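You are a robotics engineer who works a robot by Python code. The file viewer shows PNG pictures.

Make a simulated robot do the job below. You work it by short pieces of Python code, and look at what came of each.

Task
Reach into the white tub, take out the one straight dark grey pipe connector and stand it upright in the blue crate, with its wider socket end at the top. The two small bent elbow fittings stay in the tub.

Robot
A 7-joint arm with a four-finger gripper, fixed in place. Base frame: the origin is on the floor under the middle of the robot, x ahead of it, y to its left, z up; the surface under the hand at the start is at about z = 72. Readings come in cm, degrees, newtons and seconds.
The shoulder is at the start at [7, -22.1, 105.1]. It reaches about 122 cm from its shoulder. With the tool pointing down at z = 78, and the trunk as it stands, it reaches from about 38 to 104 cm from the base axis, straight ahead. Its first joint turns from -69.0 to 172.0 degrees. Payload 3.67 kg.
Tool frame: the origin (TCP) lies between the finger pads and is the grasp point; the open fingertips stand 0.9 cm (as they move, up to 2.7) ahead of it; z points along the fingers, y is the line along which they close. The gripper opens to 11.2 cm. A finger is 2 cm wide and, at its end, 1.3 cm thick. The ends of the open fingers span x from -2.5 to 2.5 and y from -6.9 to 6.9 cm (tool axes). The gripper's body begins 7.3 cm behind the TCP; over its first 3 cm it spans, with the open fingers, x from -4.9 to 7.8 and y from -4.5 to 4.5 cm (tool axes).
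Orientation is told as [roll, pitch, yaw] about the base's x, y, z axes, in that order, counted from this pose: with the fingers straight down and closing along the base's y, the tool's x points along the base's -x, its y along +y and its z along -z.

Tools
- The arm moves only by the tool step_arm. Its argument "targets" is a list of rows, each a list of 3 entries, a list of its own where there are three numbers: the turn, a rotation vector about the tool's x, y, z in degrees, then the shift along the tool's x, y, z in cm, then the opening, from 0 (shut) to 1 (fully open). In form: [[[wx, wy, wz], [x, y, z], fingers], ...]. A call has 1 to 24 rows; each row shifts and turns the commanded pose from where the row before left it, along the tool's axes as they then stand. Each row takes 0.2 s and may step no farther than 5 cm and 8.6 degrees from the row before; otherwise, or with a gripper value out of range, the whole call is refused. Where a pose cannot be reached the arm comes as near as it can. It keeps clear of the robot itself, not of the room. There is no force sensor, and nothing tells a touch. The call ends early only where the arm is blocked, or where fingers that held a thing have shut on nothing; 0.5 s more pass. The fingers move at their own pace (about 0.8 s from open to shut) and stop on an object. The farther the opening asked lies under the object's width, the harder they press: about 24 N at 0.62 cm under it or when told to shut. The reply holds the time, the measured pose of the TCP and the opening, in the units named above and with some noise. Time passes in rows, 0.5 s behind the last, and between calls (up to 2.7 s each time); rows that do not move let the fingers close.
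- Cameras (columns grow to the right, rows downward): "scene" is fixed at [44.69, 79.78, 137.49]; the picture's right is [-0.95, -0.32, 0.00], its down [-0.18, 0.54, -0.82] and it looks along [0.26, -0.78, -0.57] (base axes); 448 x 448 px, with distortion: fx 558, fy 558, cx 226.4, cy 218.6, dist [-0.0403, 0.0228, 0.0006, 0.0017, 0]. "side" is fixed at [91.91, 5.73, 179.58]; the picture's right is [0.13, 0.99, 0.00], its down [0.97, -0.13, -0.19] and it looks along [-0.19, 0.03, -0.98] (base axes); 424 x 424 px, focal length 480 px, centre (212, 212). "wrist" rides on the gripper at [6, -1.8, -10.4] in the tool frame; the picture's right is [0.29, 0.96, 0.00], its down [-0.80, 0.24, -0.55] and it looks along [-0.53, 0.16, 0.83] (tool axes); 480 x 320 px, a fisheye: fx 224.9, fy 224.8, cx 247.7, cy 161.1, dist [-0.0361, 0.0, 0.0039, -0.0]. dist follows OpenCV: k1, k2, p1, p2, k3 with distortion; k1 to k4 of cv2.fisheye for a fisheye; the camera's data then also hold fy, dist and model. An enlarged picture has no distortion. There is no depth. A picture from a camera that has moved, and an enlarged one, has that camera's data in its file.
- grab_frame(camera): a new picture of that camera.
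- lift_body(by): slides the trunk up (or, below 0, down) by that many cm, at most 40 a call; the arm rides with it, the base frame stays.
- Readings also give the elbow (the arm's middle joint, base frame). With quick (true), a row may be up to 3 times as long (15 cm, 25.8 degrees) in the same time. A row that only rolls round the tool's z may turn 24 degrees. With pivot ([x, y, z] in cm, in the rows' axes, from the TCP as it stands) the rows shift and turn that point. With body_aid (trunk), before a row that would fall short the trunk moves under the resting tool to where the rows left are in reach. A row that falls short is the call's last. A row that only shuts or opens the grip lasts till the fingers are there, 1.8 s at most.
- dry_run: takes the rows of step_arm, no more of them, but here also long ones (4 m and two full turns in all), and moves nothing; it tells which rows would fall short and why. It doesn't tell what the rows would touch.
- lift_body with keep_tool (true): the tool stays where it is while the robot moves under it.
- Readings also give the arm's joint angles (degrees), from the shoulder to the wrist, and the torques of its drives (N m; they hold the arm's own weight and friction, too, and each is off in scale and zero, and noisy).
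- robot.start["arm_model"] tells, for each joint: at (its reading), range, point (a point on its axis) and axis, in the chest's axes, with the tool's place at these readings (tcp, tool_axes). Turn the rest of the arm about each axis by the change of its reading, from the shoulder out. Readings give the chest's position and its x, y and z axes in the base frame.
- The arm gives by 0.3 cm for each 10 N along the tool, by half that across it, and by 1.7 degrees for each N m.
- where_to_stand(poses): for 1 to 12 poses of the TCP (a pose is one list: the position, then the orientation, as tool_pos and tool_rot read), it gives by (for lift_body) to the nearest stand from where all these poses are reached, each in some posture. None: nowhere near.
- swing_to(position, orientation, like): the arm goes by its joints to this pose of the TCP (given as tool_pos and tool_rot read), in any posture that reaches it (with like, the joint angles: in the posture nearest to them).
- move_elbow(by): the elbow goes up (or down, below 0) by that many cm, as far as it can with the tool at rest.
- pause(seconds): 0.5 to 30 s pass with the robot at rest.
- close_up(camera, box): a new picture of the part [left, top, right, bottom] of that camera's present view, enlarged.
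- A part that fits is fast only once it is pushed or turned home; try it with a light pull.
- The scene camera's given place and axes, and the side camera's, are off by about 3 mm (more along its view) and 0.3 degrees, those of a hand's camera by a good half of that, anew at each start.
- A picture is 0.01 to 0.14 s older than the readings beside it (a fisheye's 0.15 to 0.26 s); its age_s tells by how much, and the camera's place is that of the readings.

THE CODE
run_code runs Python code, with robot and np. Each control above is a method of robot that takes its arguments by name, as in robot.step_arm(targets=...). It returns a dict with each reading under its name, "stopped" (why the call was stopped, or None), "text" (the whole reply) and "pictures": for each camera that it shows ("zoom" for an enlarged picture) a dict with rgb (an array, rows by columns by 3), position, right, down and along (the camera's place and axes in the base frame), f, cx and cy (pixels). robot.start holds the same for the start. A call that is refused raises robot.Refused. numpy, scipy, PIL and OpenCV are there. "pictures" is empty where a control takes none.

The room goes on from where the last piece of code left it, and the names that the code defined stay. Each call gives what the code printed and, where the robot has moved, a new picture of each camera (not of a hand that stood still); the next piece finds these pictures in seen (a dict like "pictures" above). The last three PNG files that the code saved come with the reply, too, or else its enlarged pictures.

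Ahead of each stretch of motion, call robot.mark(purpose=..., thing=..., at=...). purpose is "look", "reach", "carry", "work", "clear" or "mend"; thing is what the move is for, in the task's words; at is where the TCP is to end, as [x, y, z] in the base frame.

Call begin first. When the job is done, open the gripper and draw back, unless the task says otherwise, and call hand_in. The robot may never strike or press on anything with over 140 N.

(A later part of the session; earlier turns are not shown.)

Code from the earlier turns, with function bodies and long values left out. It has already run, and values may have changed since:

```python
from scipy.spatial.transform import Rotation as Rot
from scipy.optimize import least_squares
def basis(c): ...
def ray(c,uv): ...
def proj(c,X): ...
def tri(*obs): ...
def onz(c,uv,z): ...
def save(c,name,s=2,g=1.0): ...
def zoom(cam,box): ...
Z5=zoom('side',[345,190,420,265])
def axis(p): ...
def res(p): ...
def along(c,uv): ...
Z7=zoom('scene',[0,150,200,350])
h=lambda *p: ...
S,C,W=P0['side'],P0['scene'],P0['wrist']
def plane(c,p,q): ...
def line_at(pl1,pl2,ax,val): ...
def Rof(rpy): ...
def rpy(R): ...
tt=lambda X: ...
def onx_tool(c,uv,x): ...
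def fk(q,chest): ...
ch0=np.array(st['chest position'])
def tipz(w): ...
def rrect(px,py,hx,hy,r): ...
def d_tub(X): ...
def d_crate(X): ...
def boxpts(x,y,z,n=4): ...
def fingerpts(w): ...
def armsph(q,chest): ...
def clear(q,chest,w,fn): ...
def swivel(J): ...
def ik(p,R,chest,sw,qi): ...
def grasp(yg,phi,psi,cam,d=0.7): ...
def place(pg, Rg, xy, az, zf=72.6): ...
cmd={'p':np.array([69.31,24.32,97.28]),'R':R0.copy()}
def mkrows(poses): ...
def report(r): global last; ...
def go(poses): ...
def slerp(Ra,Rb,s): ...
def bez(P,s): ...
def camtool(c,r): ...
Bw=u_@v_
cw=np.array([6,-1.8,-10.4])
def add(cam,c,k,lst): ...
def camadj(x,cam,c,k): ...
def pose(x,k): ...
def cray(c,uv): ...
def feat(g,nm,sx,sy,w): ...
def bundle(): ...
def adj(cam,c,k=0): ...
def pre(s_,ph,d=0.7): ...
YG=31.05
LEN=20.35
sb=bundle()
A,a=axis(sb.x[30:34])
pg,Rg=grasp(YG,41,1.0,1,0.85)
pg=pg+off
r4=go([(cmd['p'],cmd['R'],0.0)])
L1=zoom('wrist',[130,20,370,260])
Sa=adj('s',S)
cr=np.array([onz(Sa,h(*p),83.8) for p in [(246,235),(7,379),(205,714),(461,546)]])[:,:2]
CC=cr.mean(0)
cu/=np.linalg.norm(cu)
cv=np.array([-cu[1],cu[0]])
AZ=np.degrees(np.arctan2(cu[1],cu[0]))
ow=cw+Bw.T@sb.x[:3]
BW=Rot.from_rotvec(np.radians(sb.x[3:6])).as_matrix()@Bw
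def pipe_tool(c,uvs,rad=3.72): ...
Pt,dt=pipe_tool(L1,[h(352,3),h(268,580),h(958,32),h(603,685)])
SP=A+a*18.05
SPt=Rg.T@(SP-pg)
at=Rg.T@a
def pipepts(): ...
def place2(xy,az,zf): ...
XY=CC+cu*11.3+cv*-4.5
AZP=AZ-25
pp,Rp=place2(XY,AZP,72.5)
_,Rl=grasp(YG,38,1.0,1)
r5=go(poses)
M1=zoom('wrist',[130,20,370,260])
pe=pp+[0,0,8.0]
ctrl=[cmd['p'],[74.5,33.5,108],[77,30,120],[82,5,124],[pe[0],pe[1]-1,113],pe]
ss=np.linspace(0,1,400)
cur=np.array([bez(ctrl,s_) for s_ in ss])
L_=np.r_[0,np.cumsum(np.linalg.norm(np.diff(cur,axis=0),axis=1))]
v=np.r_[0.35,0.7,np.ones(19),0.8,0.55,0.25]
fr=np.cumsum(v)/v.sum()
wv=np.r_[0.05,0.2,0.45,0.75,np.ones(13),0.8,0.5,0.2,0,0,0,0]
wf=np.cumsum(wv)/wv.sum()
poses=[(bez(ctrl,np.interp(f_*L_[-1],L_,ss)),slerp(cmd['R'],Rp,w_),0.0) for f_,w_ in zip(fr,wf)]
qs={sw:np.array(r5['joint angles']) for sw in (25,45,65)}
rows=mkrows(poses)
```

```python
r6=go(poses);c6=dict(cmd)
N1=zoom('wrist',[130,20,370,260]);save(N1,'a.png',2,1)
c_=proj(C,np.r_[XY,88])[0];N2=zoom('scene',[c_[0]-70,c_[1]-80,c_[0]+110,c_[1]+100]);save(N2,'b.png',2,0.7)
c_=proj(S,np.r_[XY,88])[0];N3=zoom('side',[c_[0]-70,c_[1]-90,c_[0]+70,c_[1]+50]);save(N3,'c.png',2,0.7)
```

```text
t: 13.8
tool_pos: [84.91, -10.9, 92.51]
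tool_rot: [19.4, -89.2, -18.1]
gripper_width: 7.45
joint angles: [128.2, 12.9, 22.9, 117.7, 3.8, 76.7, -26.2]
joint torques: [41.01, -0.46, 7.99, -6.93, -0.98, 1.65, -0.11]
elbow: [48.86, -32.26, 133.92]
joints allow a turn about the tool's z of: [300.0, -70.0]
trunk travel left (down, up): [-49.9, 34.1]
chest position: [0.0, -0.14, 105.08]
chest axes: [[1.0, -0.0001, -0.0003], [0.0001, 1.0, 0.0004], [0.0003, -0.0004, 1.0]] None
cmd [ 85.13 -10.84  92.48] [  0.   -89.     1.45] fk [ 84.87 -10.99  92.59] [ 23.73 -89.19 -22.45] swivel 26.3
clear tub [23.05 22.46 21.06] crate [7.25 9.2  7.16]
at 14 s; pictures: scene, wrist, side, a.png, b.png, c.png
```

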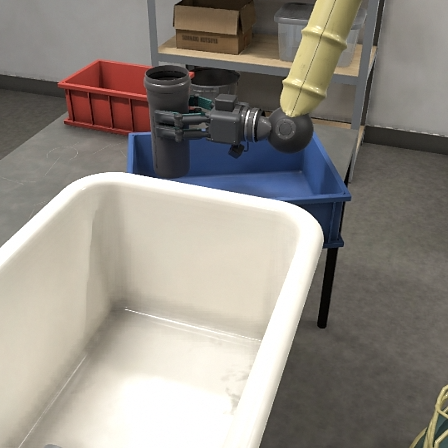

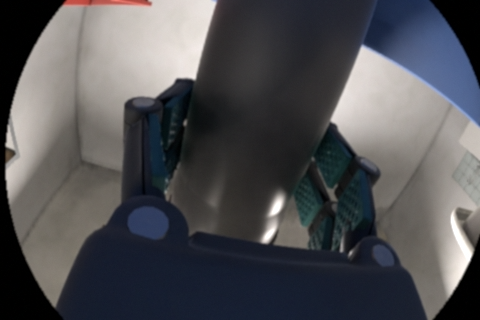

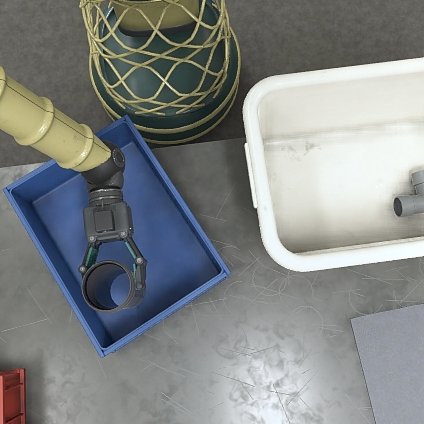

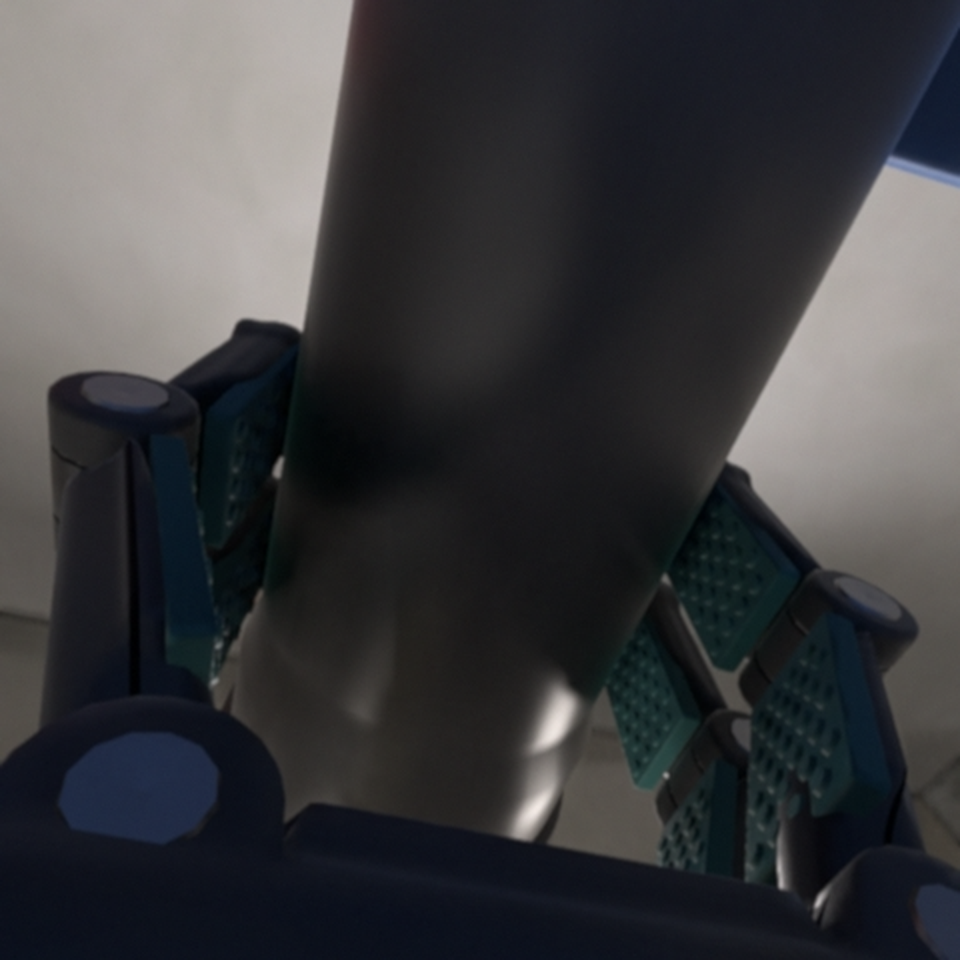

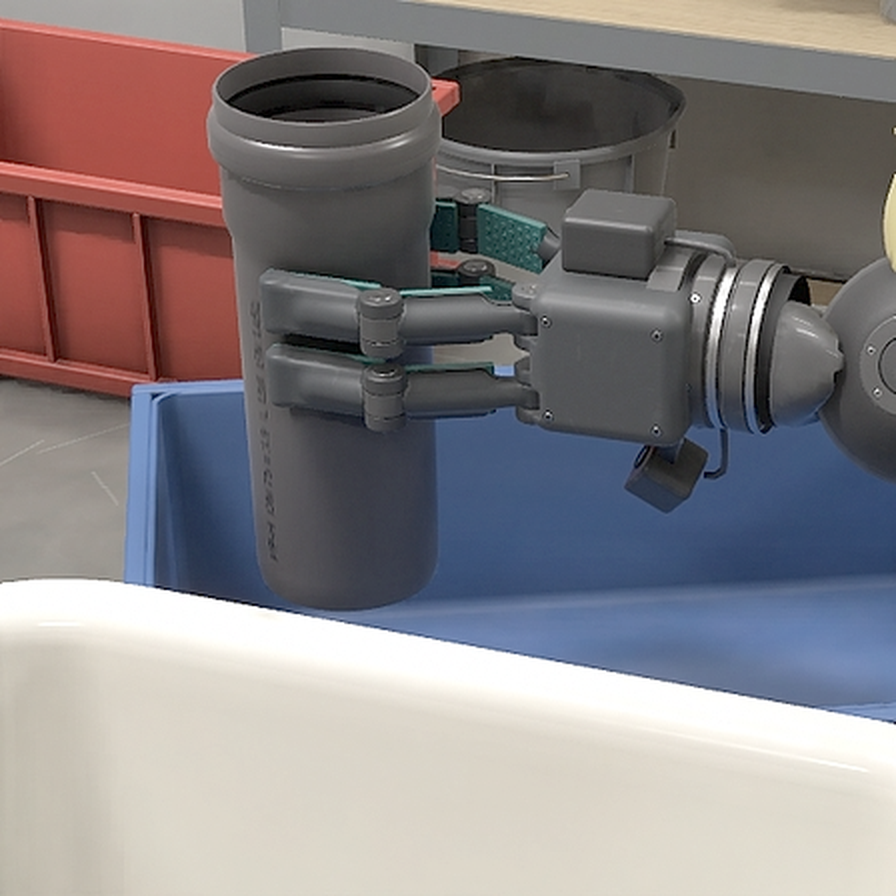

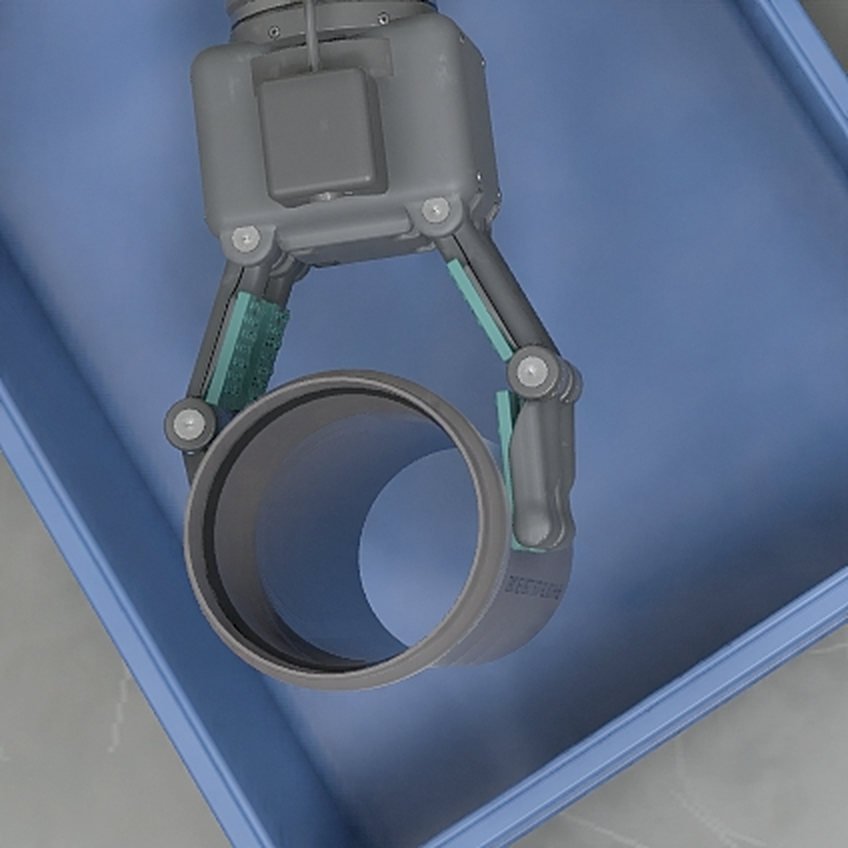

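```python
n2,n3=adj('c',N2),adj('s',N3)
print('top',tri((n2,h(322,87)),(n3,h(334,528))))
print('bottom',tri((n2,h(350,566)),(n3,h(464,554))))
print('expected',cmd['p']+cmd['R']@SPt,cmd['p']+cmd['R']@(SPt-at*LEN))
print(pipe_tool(N1,[h(353,3),h(268,580),h(958,31),h(603,685)]))
O1=zoom('scene',[275,120,355,200]);O2=zoom('side',[0,165,75,240]);O3=zoom('scene',[290,180,365,255])
save(O1,'a.png',2,0.8);save(O2,'b.png',2,0.8);save(O3,'c.png',2,0.6)
```

```text
top (array([ 86.24, -10.75, 100.61]), [0.05, 0.05])
bottom (array([ 86.24, -10.78,  80.33]), [0.04, 0.04])
expected [ 86.41 -10.8   80.5 ] [ 86.41 -10.8  100.85]
(array([0.  , 0.  , 1.47]), array([ 1.  , -0.01, -0.  ]))
at 14 s; pictures: a.png, b.png, c.png
```

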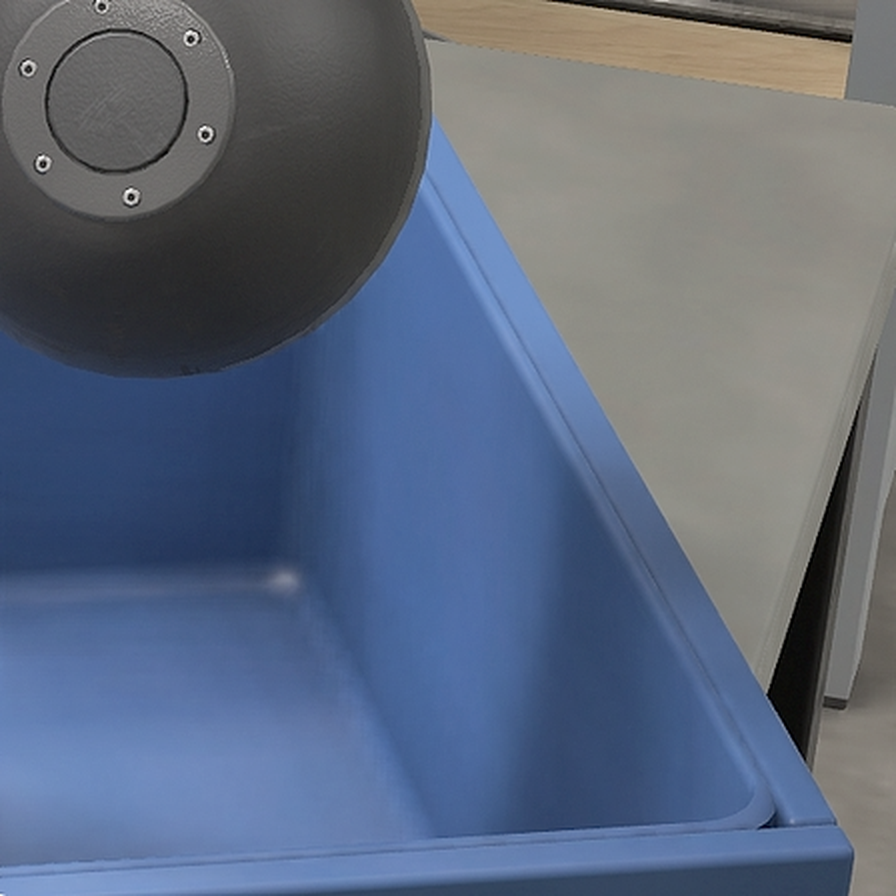

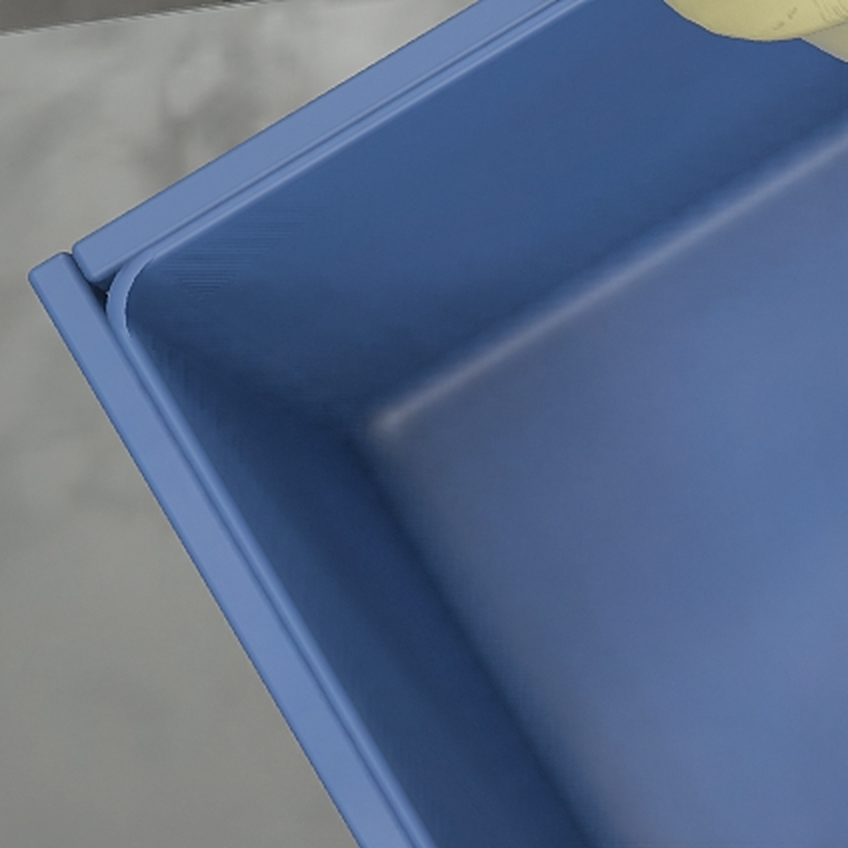

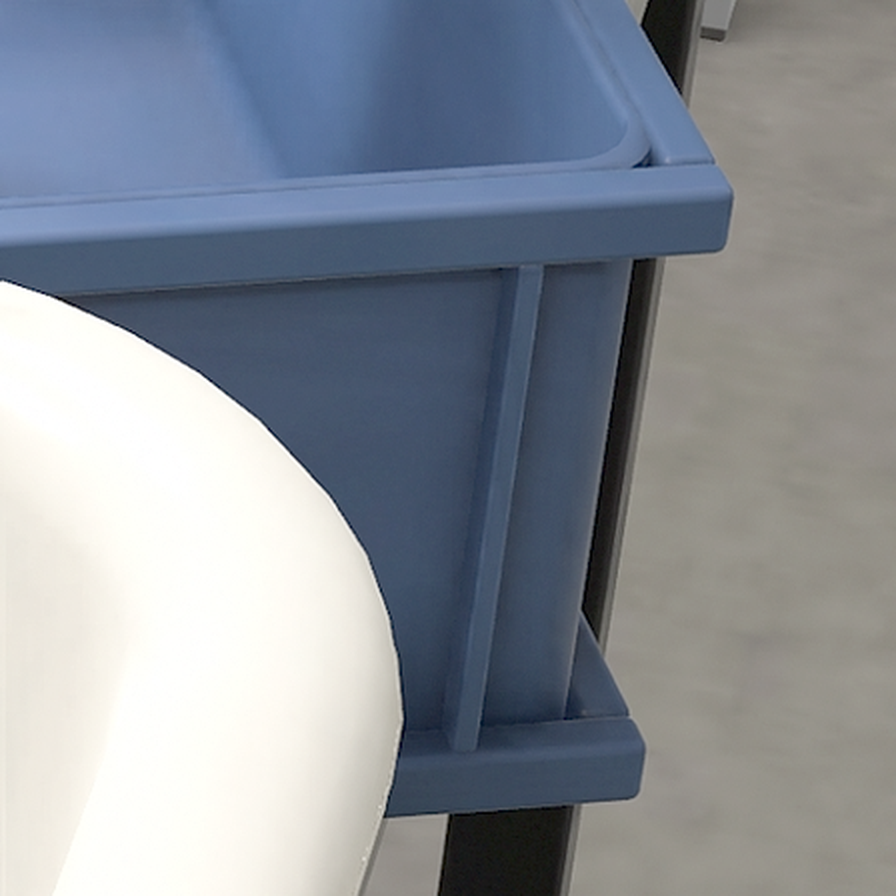

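```python
o1,o2,o3=adj('c',O1),adj('s',O2),adj('c',O3)
print('floor corner',tri((o1,h(284,582)),(o2,h(387,426))))
top,e=tri((Sa,h(246,235)),(o3,h(735,193)));print(top,e)
o,d=ray(o3,h(641,797));t=((top-o)[:2]@d[:2])/(d[:2]@d[:2]);print('crate underside',o+d*t)
# table edge
p1=plane(o2,h(0,35),h(270,2));p1=plane(Sa,h(0,335),h(488,273));p2=plane(o1,h(895,215),h(748,660))
print('table edge',line_at(p1,p2,1,-30),line_at(p1,p2,1,-50))
Q1=zoom('side',[200,200,320,320]);save(Q1,'a.png',2,1)
for uv in [(269,35),(198,121),(163,144),(151,247),(157,264),(545,5),(565,34)]:
    print(uv,[ (proj(adj('s',Q1),onz(adj('c',Z7),h(*uv),z))[0]*2).round(0) for z in (71,72,73)])
```

```text
floor corner (array([ 63.56, -31.12,  72.94]), [0.09, 0.09])
[50.1  -7.85 83.22] [0.07, 0.07]
crate underside [50.   -7.85 71.79]
table edge [ 54.15 -30.    72.93] [ 54.13 -50.    72.78]
(269, 35) [array([-716., 1914.]), array([-675., 1875.]), array([-633., 1835.])]
(198, 121) [array([-408., 1810.]), array([-369., 1772.]), array([-330., 1733.])]
(163, 144) [array([-320., 1811.]), array([-282., 1773.]), array([-244., 1734.])]
(151, 247) [array([ -59., 1590.]), array([ -24., 1554.]), array([  12., 1518.])]
(157, 264) [array([ -25., 1545.]), array([   9., 1509.]), array([  45., 1474.])]
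(545, 5) [array([-1022.,  1496.]), array([-980., 1462.]), array([-937., 1426.])]
(565, 34) [array([-940., 1393.]), array([-898., 1359.]), array([-856., 1324.])]
at 14 s; pictures: a.png
```

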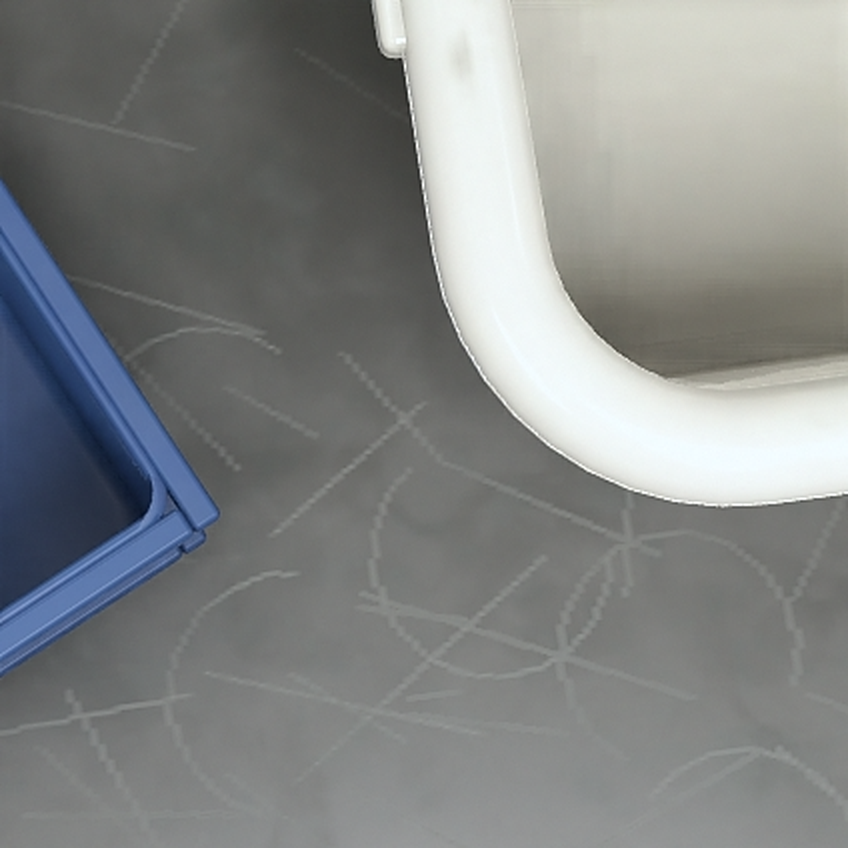

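```python
pe=cmd['p'].copy()
poses=[(pe+[0,0,-dz],Rp,0.0) for dz in (1.5,3.8,5.8,7.1,7.75,8.1)]
r7=go(poses)
c_=proj(C,np.r_[XY,88])[0];T2=zoom('scene',[c_[0]-70,c_[1]-80,c_[0]+110,c_[1]+100]);save(T2,'b.png',2,0.7)
c_=proj(S,np.r_[XY,88])[0];T3=zoom('side',[c_[0]-70,c_[1]-90,c_[0]+70,c_[1]+50]);save(T3,'c.png',2,0.7)
T1=zoom('wrist',[130,20,370,260]);save(T1,'a.png',2,0.8)
for r in (r6,r7):print(np.degrees(Rot.from_matrix(Rp.T@Rof(r['tool_rot'])).as_rotvec()))
```

```text
t: 15.4
tool_pos: [84.93, -10.94, 84.64]
tool_rot: [17.0, -89.2, -15.8]
gripper_width: 7.45
joint angles: [120.1, 11.0, 21.4, 114.4, 0.9, 81.5, -23.8]
joint torques: [38.05, -1.07, 7.65, -2.86, -0.51, -0.03, -0.15]
elbow: [53.18, -30.87, 127.7]
joints allow a turn about the tool's z of: [300.0, -80.0]
trunk travel left (down, up): [-49.9, 34.1]
chest position: [-0.04, -0.13, 105.11]
chest axes: [[1.0, 0.0, 0.0002], [0.0, 1.0, 0.0003], [-0.0002, -0.0003, 1.0]] None
cmd [ 85.13 -10.84  84.38] [ -0.   -89.     1.45] fk [ 85.   -11.1   84.69] [ 16.39 -89.32 -15.25] swivel 25.4
clear tub [24.16 23.59 22.2 ] crate [3.42 3.38 3.69]
[ 0.15 -0.25  0.27]
[ 0.25 -0.24  0.24]
at 15 s; pictures: scene, wrist, side, b.png, c.png, a.png
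```

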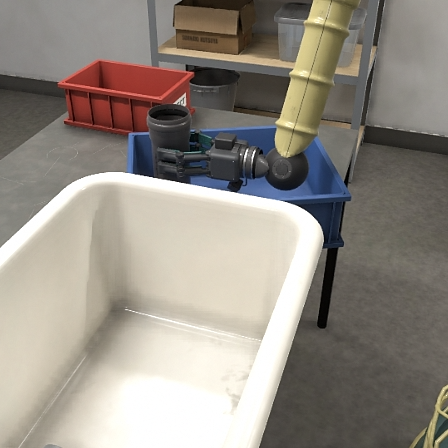

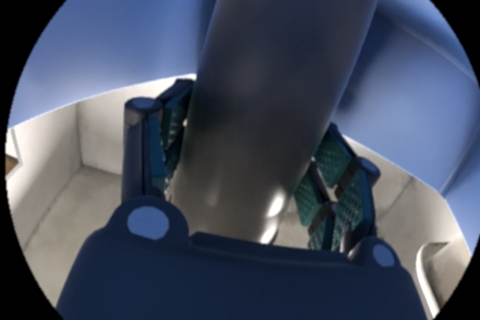

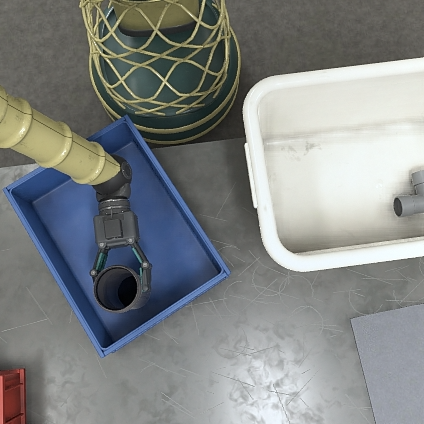

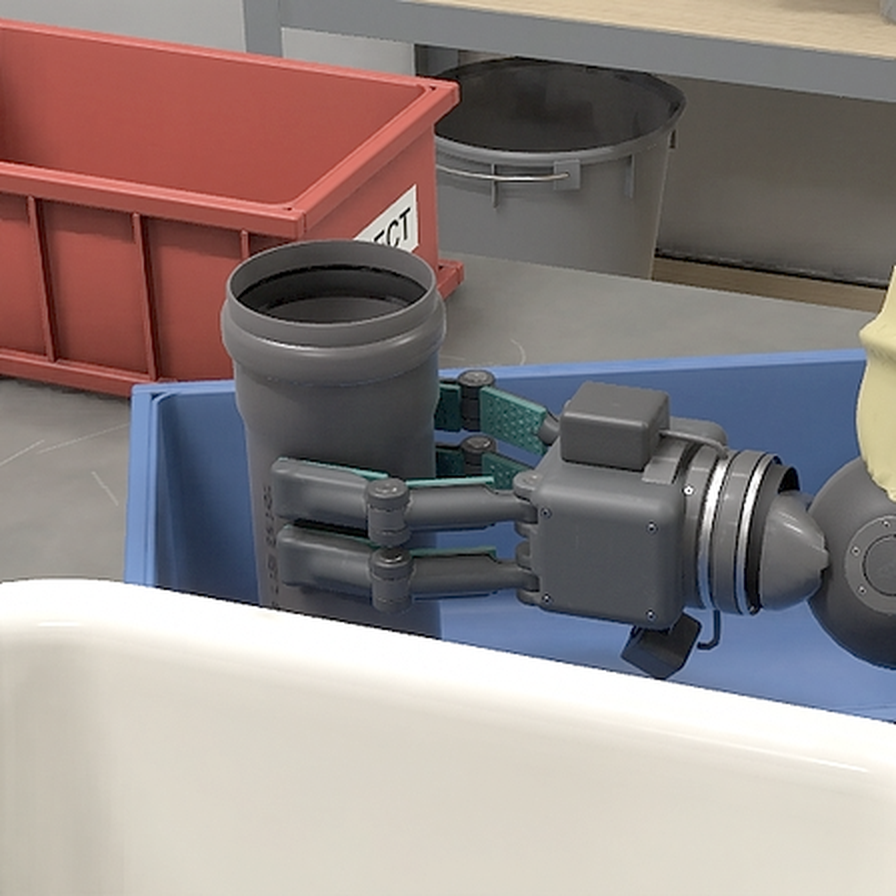

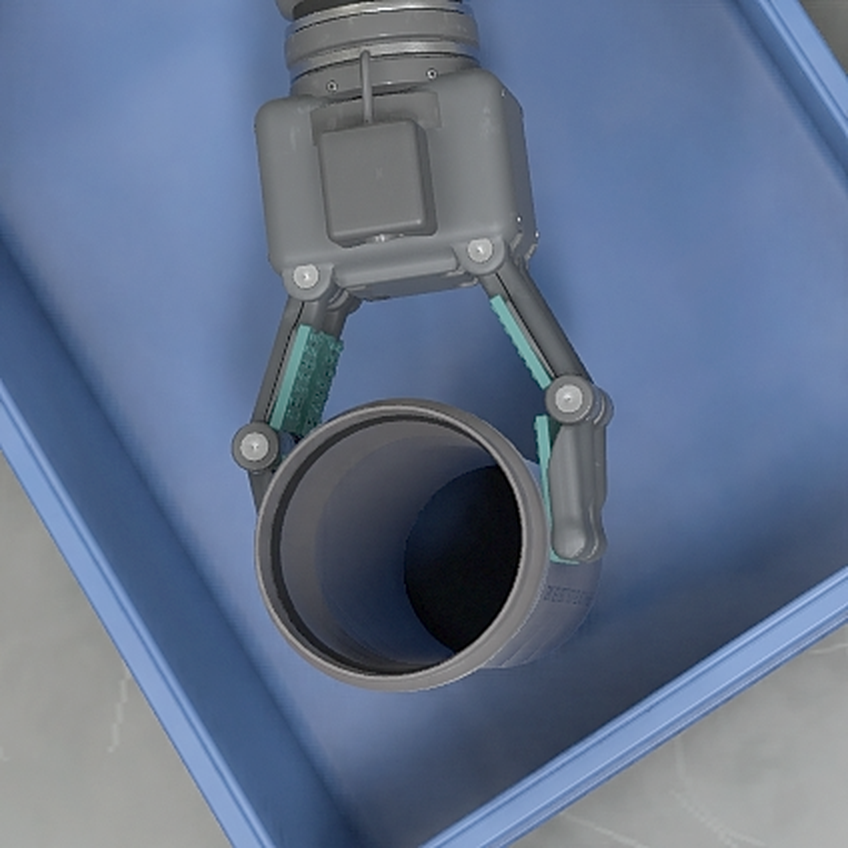

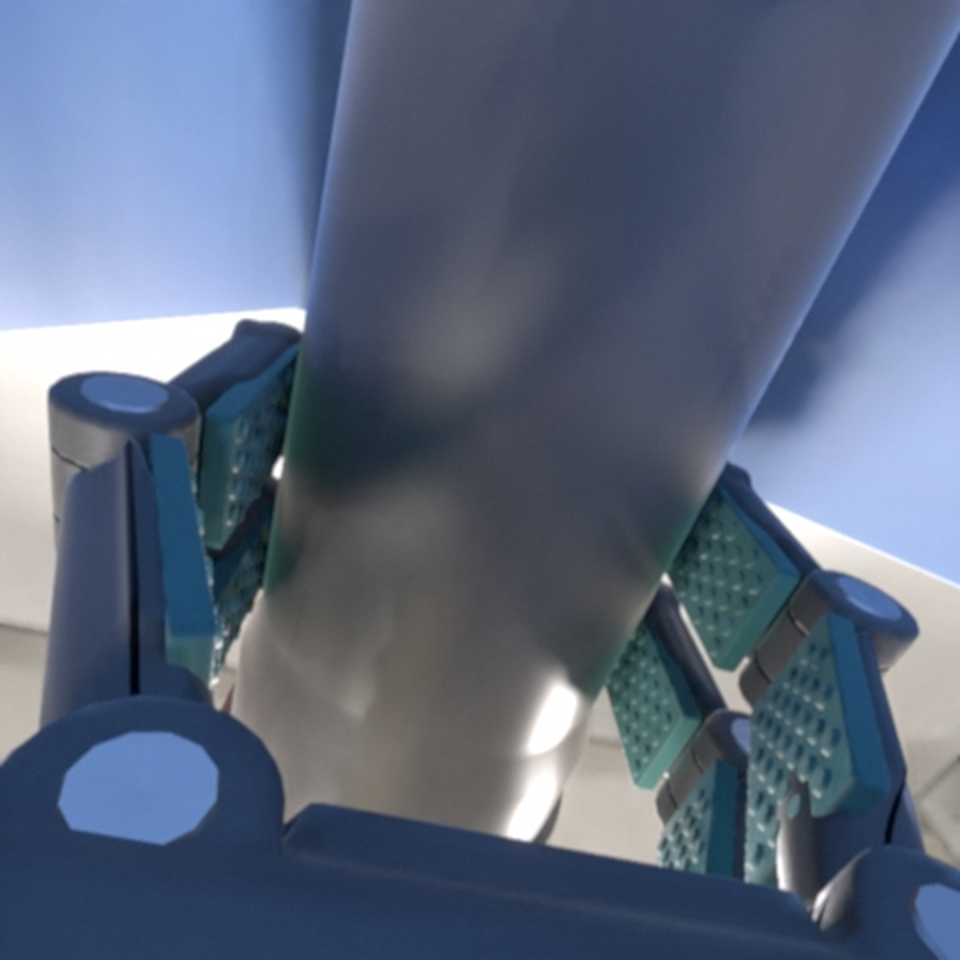

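```python
pb=cmd['p'].copy();bk=-Rp[:,2]*[1,1,0]
poses=[(pb,Rp,1.0)]+[(pb+bk*b+[0,0,z],Rp,1.0) for b,z in ((0.8,0.8),(2.2,2.8),(3.6,5.8),(5,9.4),(6.3,13),(7.4,16),(8,18))]
q=np.array(r7['joint angles']);ok=True
for p,R,g in poses:
    q,e=ik(p,R,ch0,27,q);X=p+fingerpts(11.2)@R.T
    c_=np.array(clear(q,ch0,11.2,d_crate));dp=(np.linalg.norm(X[:,:2]-XY,axis=1)-4.35).min();print(p,q.round(0),c_,dp.round(2));ok&=c_.min()>1.5 and dp>0.8
if ok:
    robot.mark(purpose='clear',thing='straight dark grey pipe connector',at=poses[-1][0].round(1).tolist())
    r8=go(poses)
    U2=zoom('scene',[110,60,270,220]);save(U2,'a.png',2,0.7)
    U3=zoom('side',[50,210,190,350]);save(U3,'b.png',2,0.7)
    U4=zoom('side',[234,90,424,280]);save(U4,'c.png',2,1)
```

```text
[ 85.13 -10.84  84.38] [119.  12.  22. 114.   0.  81. -25.] [3.34 3.14 2.71] 1.25
[ 84.33 -10.86  85.18] [120.  12.  22. 116.   0.  82. -25.] [3.12 3.94 3.05] 1.35
[ 82.93 -10.89  87.18] [123.  13.  23. 118.   1.  82. -26.] [2.71 5.94 3.7 ] 1.79
[ 81.53 -10.93  90.18] [126.  13.  23. 121.   3.  82. -26.] [3.72 6.63 5.6 ] 2.48
[ 80.13 -10.96  93.78] [131.  14.  23. 124.   4.  80. -27.] [6.27 8.63 8.72] 3.37
[ 78.84 -11.    97.38] [135.  15.  24. 127.   6.  79. -28.] [ 9.42  9.69 12.05] 4.32
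[ 77.74 -11.02 100.38] [139.  15.  24. 129.   8.  77. -29.] [12.25 10.77 14.6 ] 5.19
[ 77.14 -11.04 102.38] [141.  16.  25. 130.   9.  76. -29.] [14.2  11.98 16.41] 5.68
t: 17.9
tool_pos: [77.05, -11.02, 102.44]
tool_rot: [3.8, -88.8, -2.5]
gripper_width: 11.16
joint angles: [141.8, 15.7, 24.6, 130.0, 9.9, 75.8, -29.4]
joint torques: [33.66, -1.72, 7.66, -6.83, -0.92, 1.49, -0.13]
elbow: [40.76, -34.84, 142.73]
joints allow a turn about the tool's z of: [310.0, -70.0]
trunk travel left (down, up): [-49.9, 34.1]
chest position: [0.01, -0.13, 105.09]
chest axes: [[1.0, 0.0001, -0.0004], [-0.0001, 1.0, 0.0002], [0.0004, -0.0002, 1.0]] None
cmd [ 77.14 -11.04 102.38] [ -0.   -89.     1.45] fk [ 76.92 -11.16 102.5 ] [  1.29 -88.82  -0.14] swivel 26.8
clear tub [23.77 22.83 19.61] crate [14.38 11.97 16.55]
at 18 s; pictures: scene, wrist, side, a.png, b.png, c.png
```

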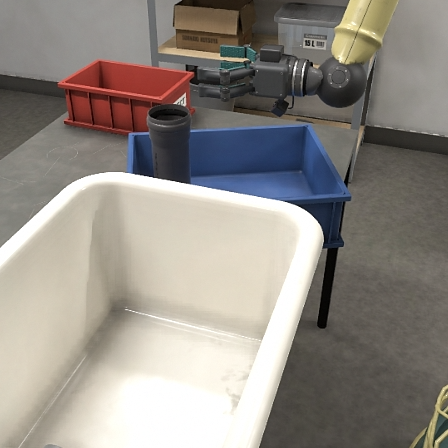

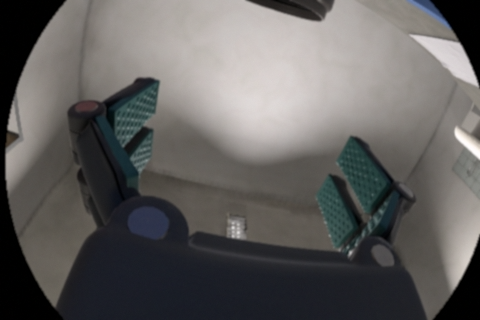

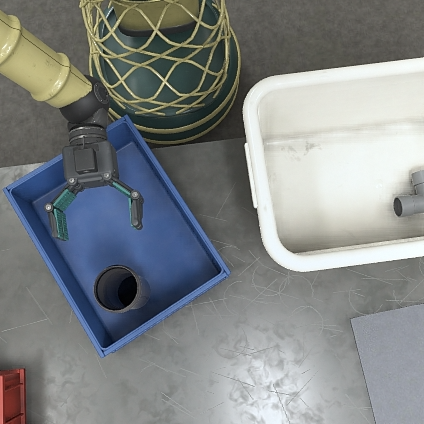

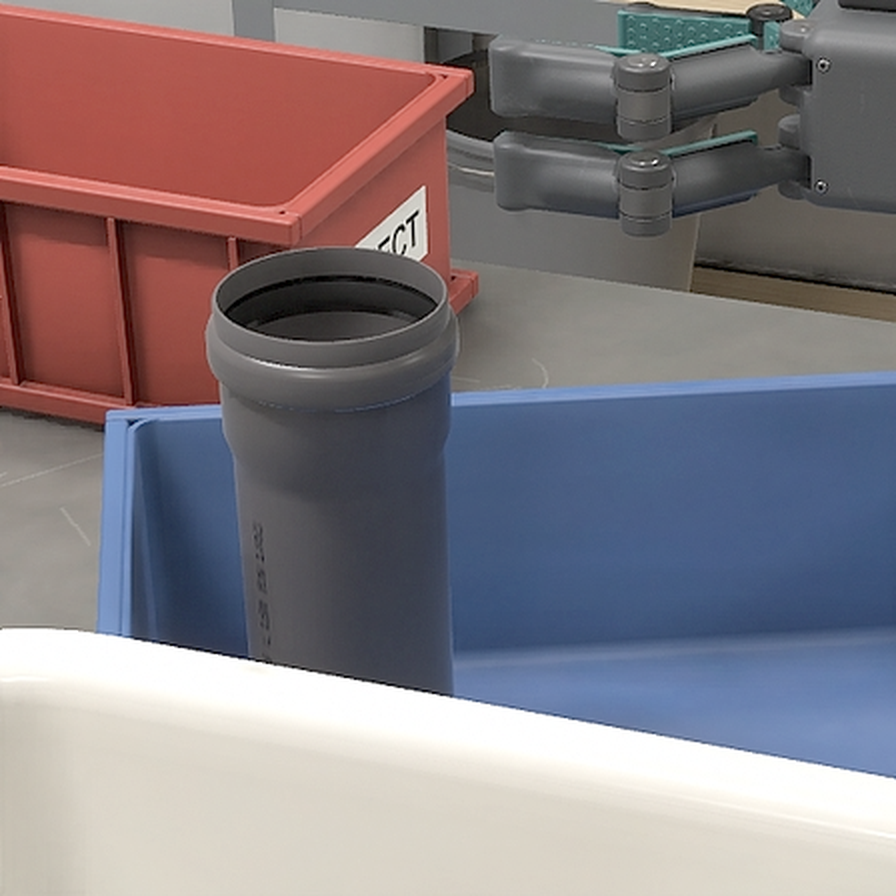

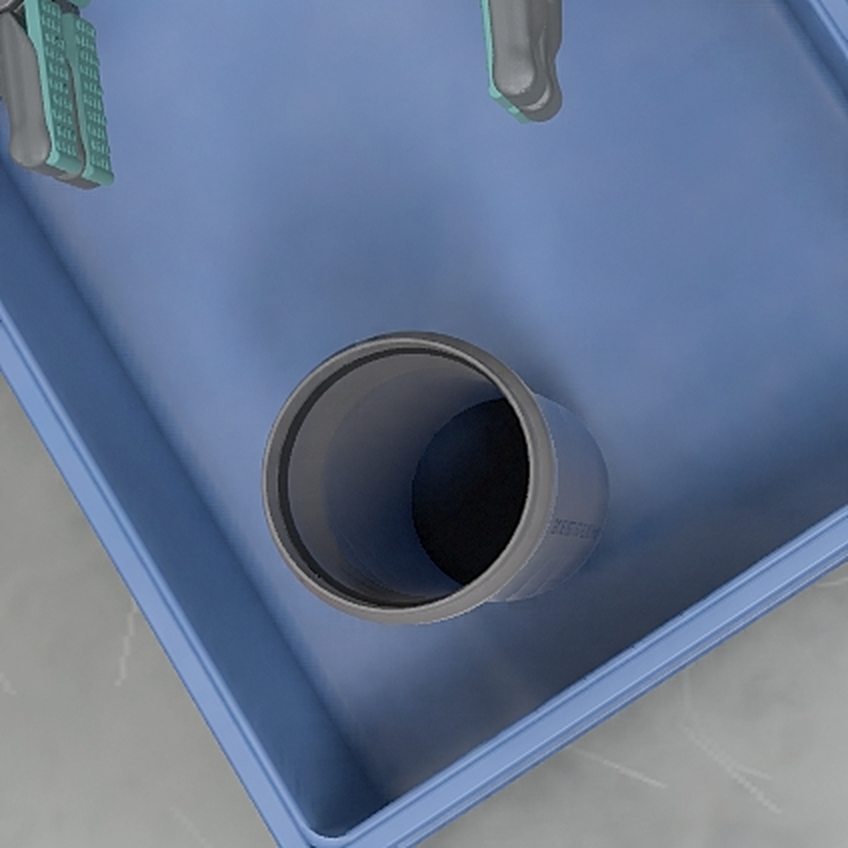

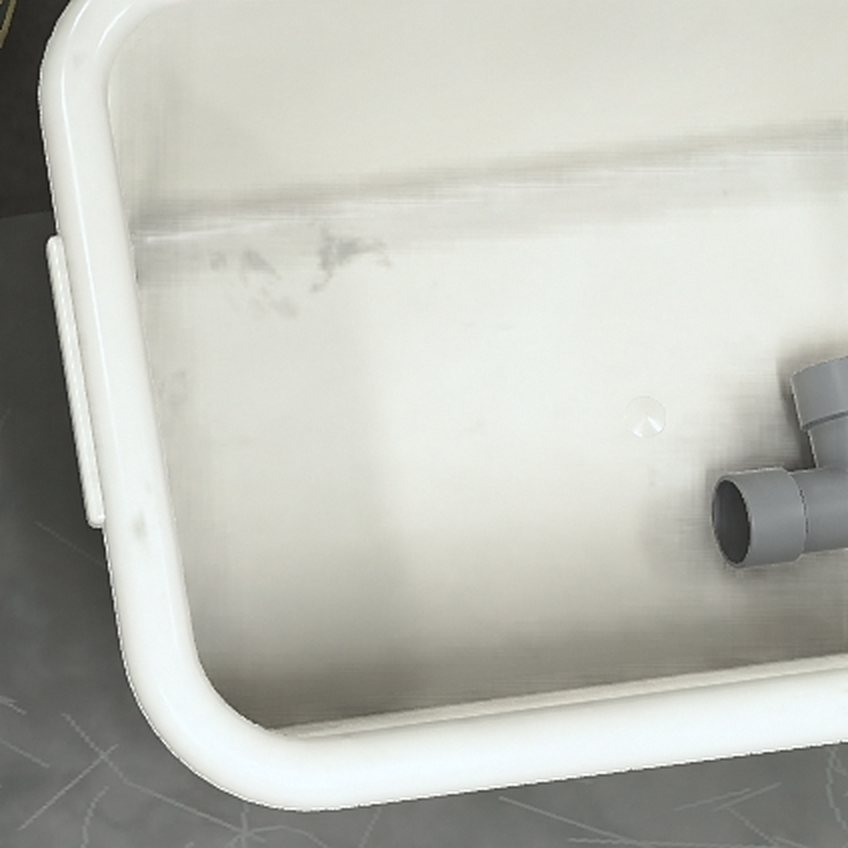

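```python
top,e=tri((adj('c',U2),h(331,294)),(adj('s',U3),h(402,476)))
bot=onz(adj('s',U3),h(508,498),top[2]-20.3)
print(top,e,bot,'tilt',np.degrees(np.arctan2(np.linalg.norm((top-bot)[:2]),20.3)))
print('near elbow before/after',onz(Z5,h(598,190),75),onz(U4,h(731,520),75))
```

```text
[ 86.3  -10.67  92.91] [0.01, 0.01] [ 86.33 -10.82  72.61] tilt 0.41445168614816014
near elbow before/after [75.64 49.6  75.  ] [75.57 49.59 75.  ]
at 18 s; pictures: none, as the robot has not moved
```

Request:
hand_in()

```text
Handed in.
```

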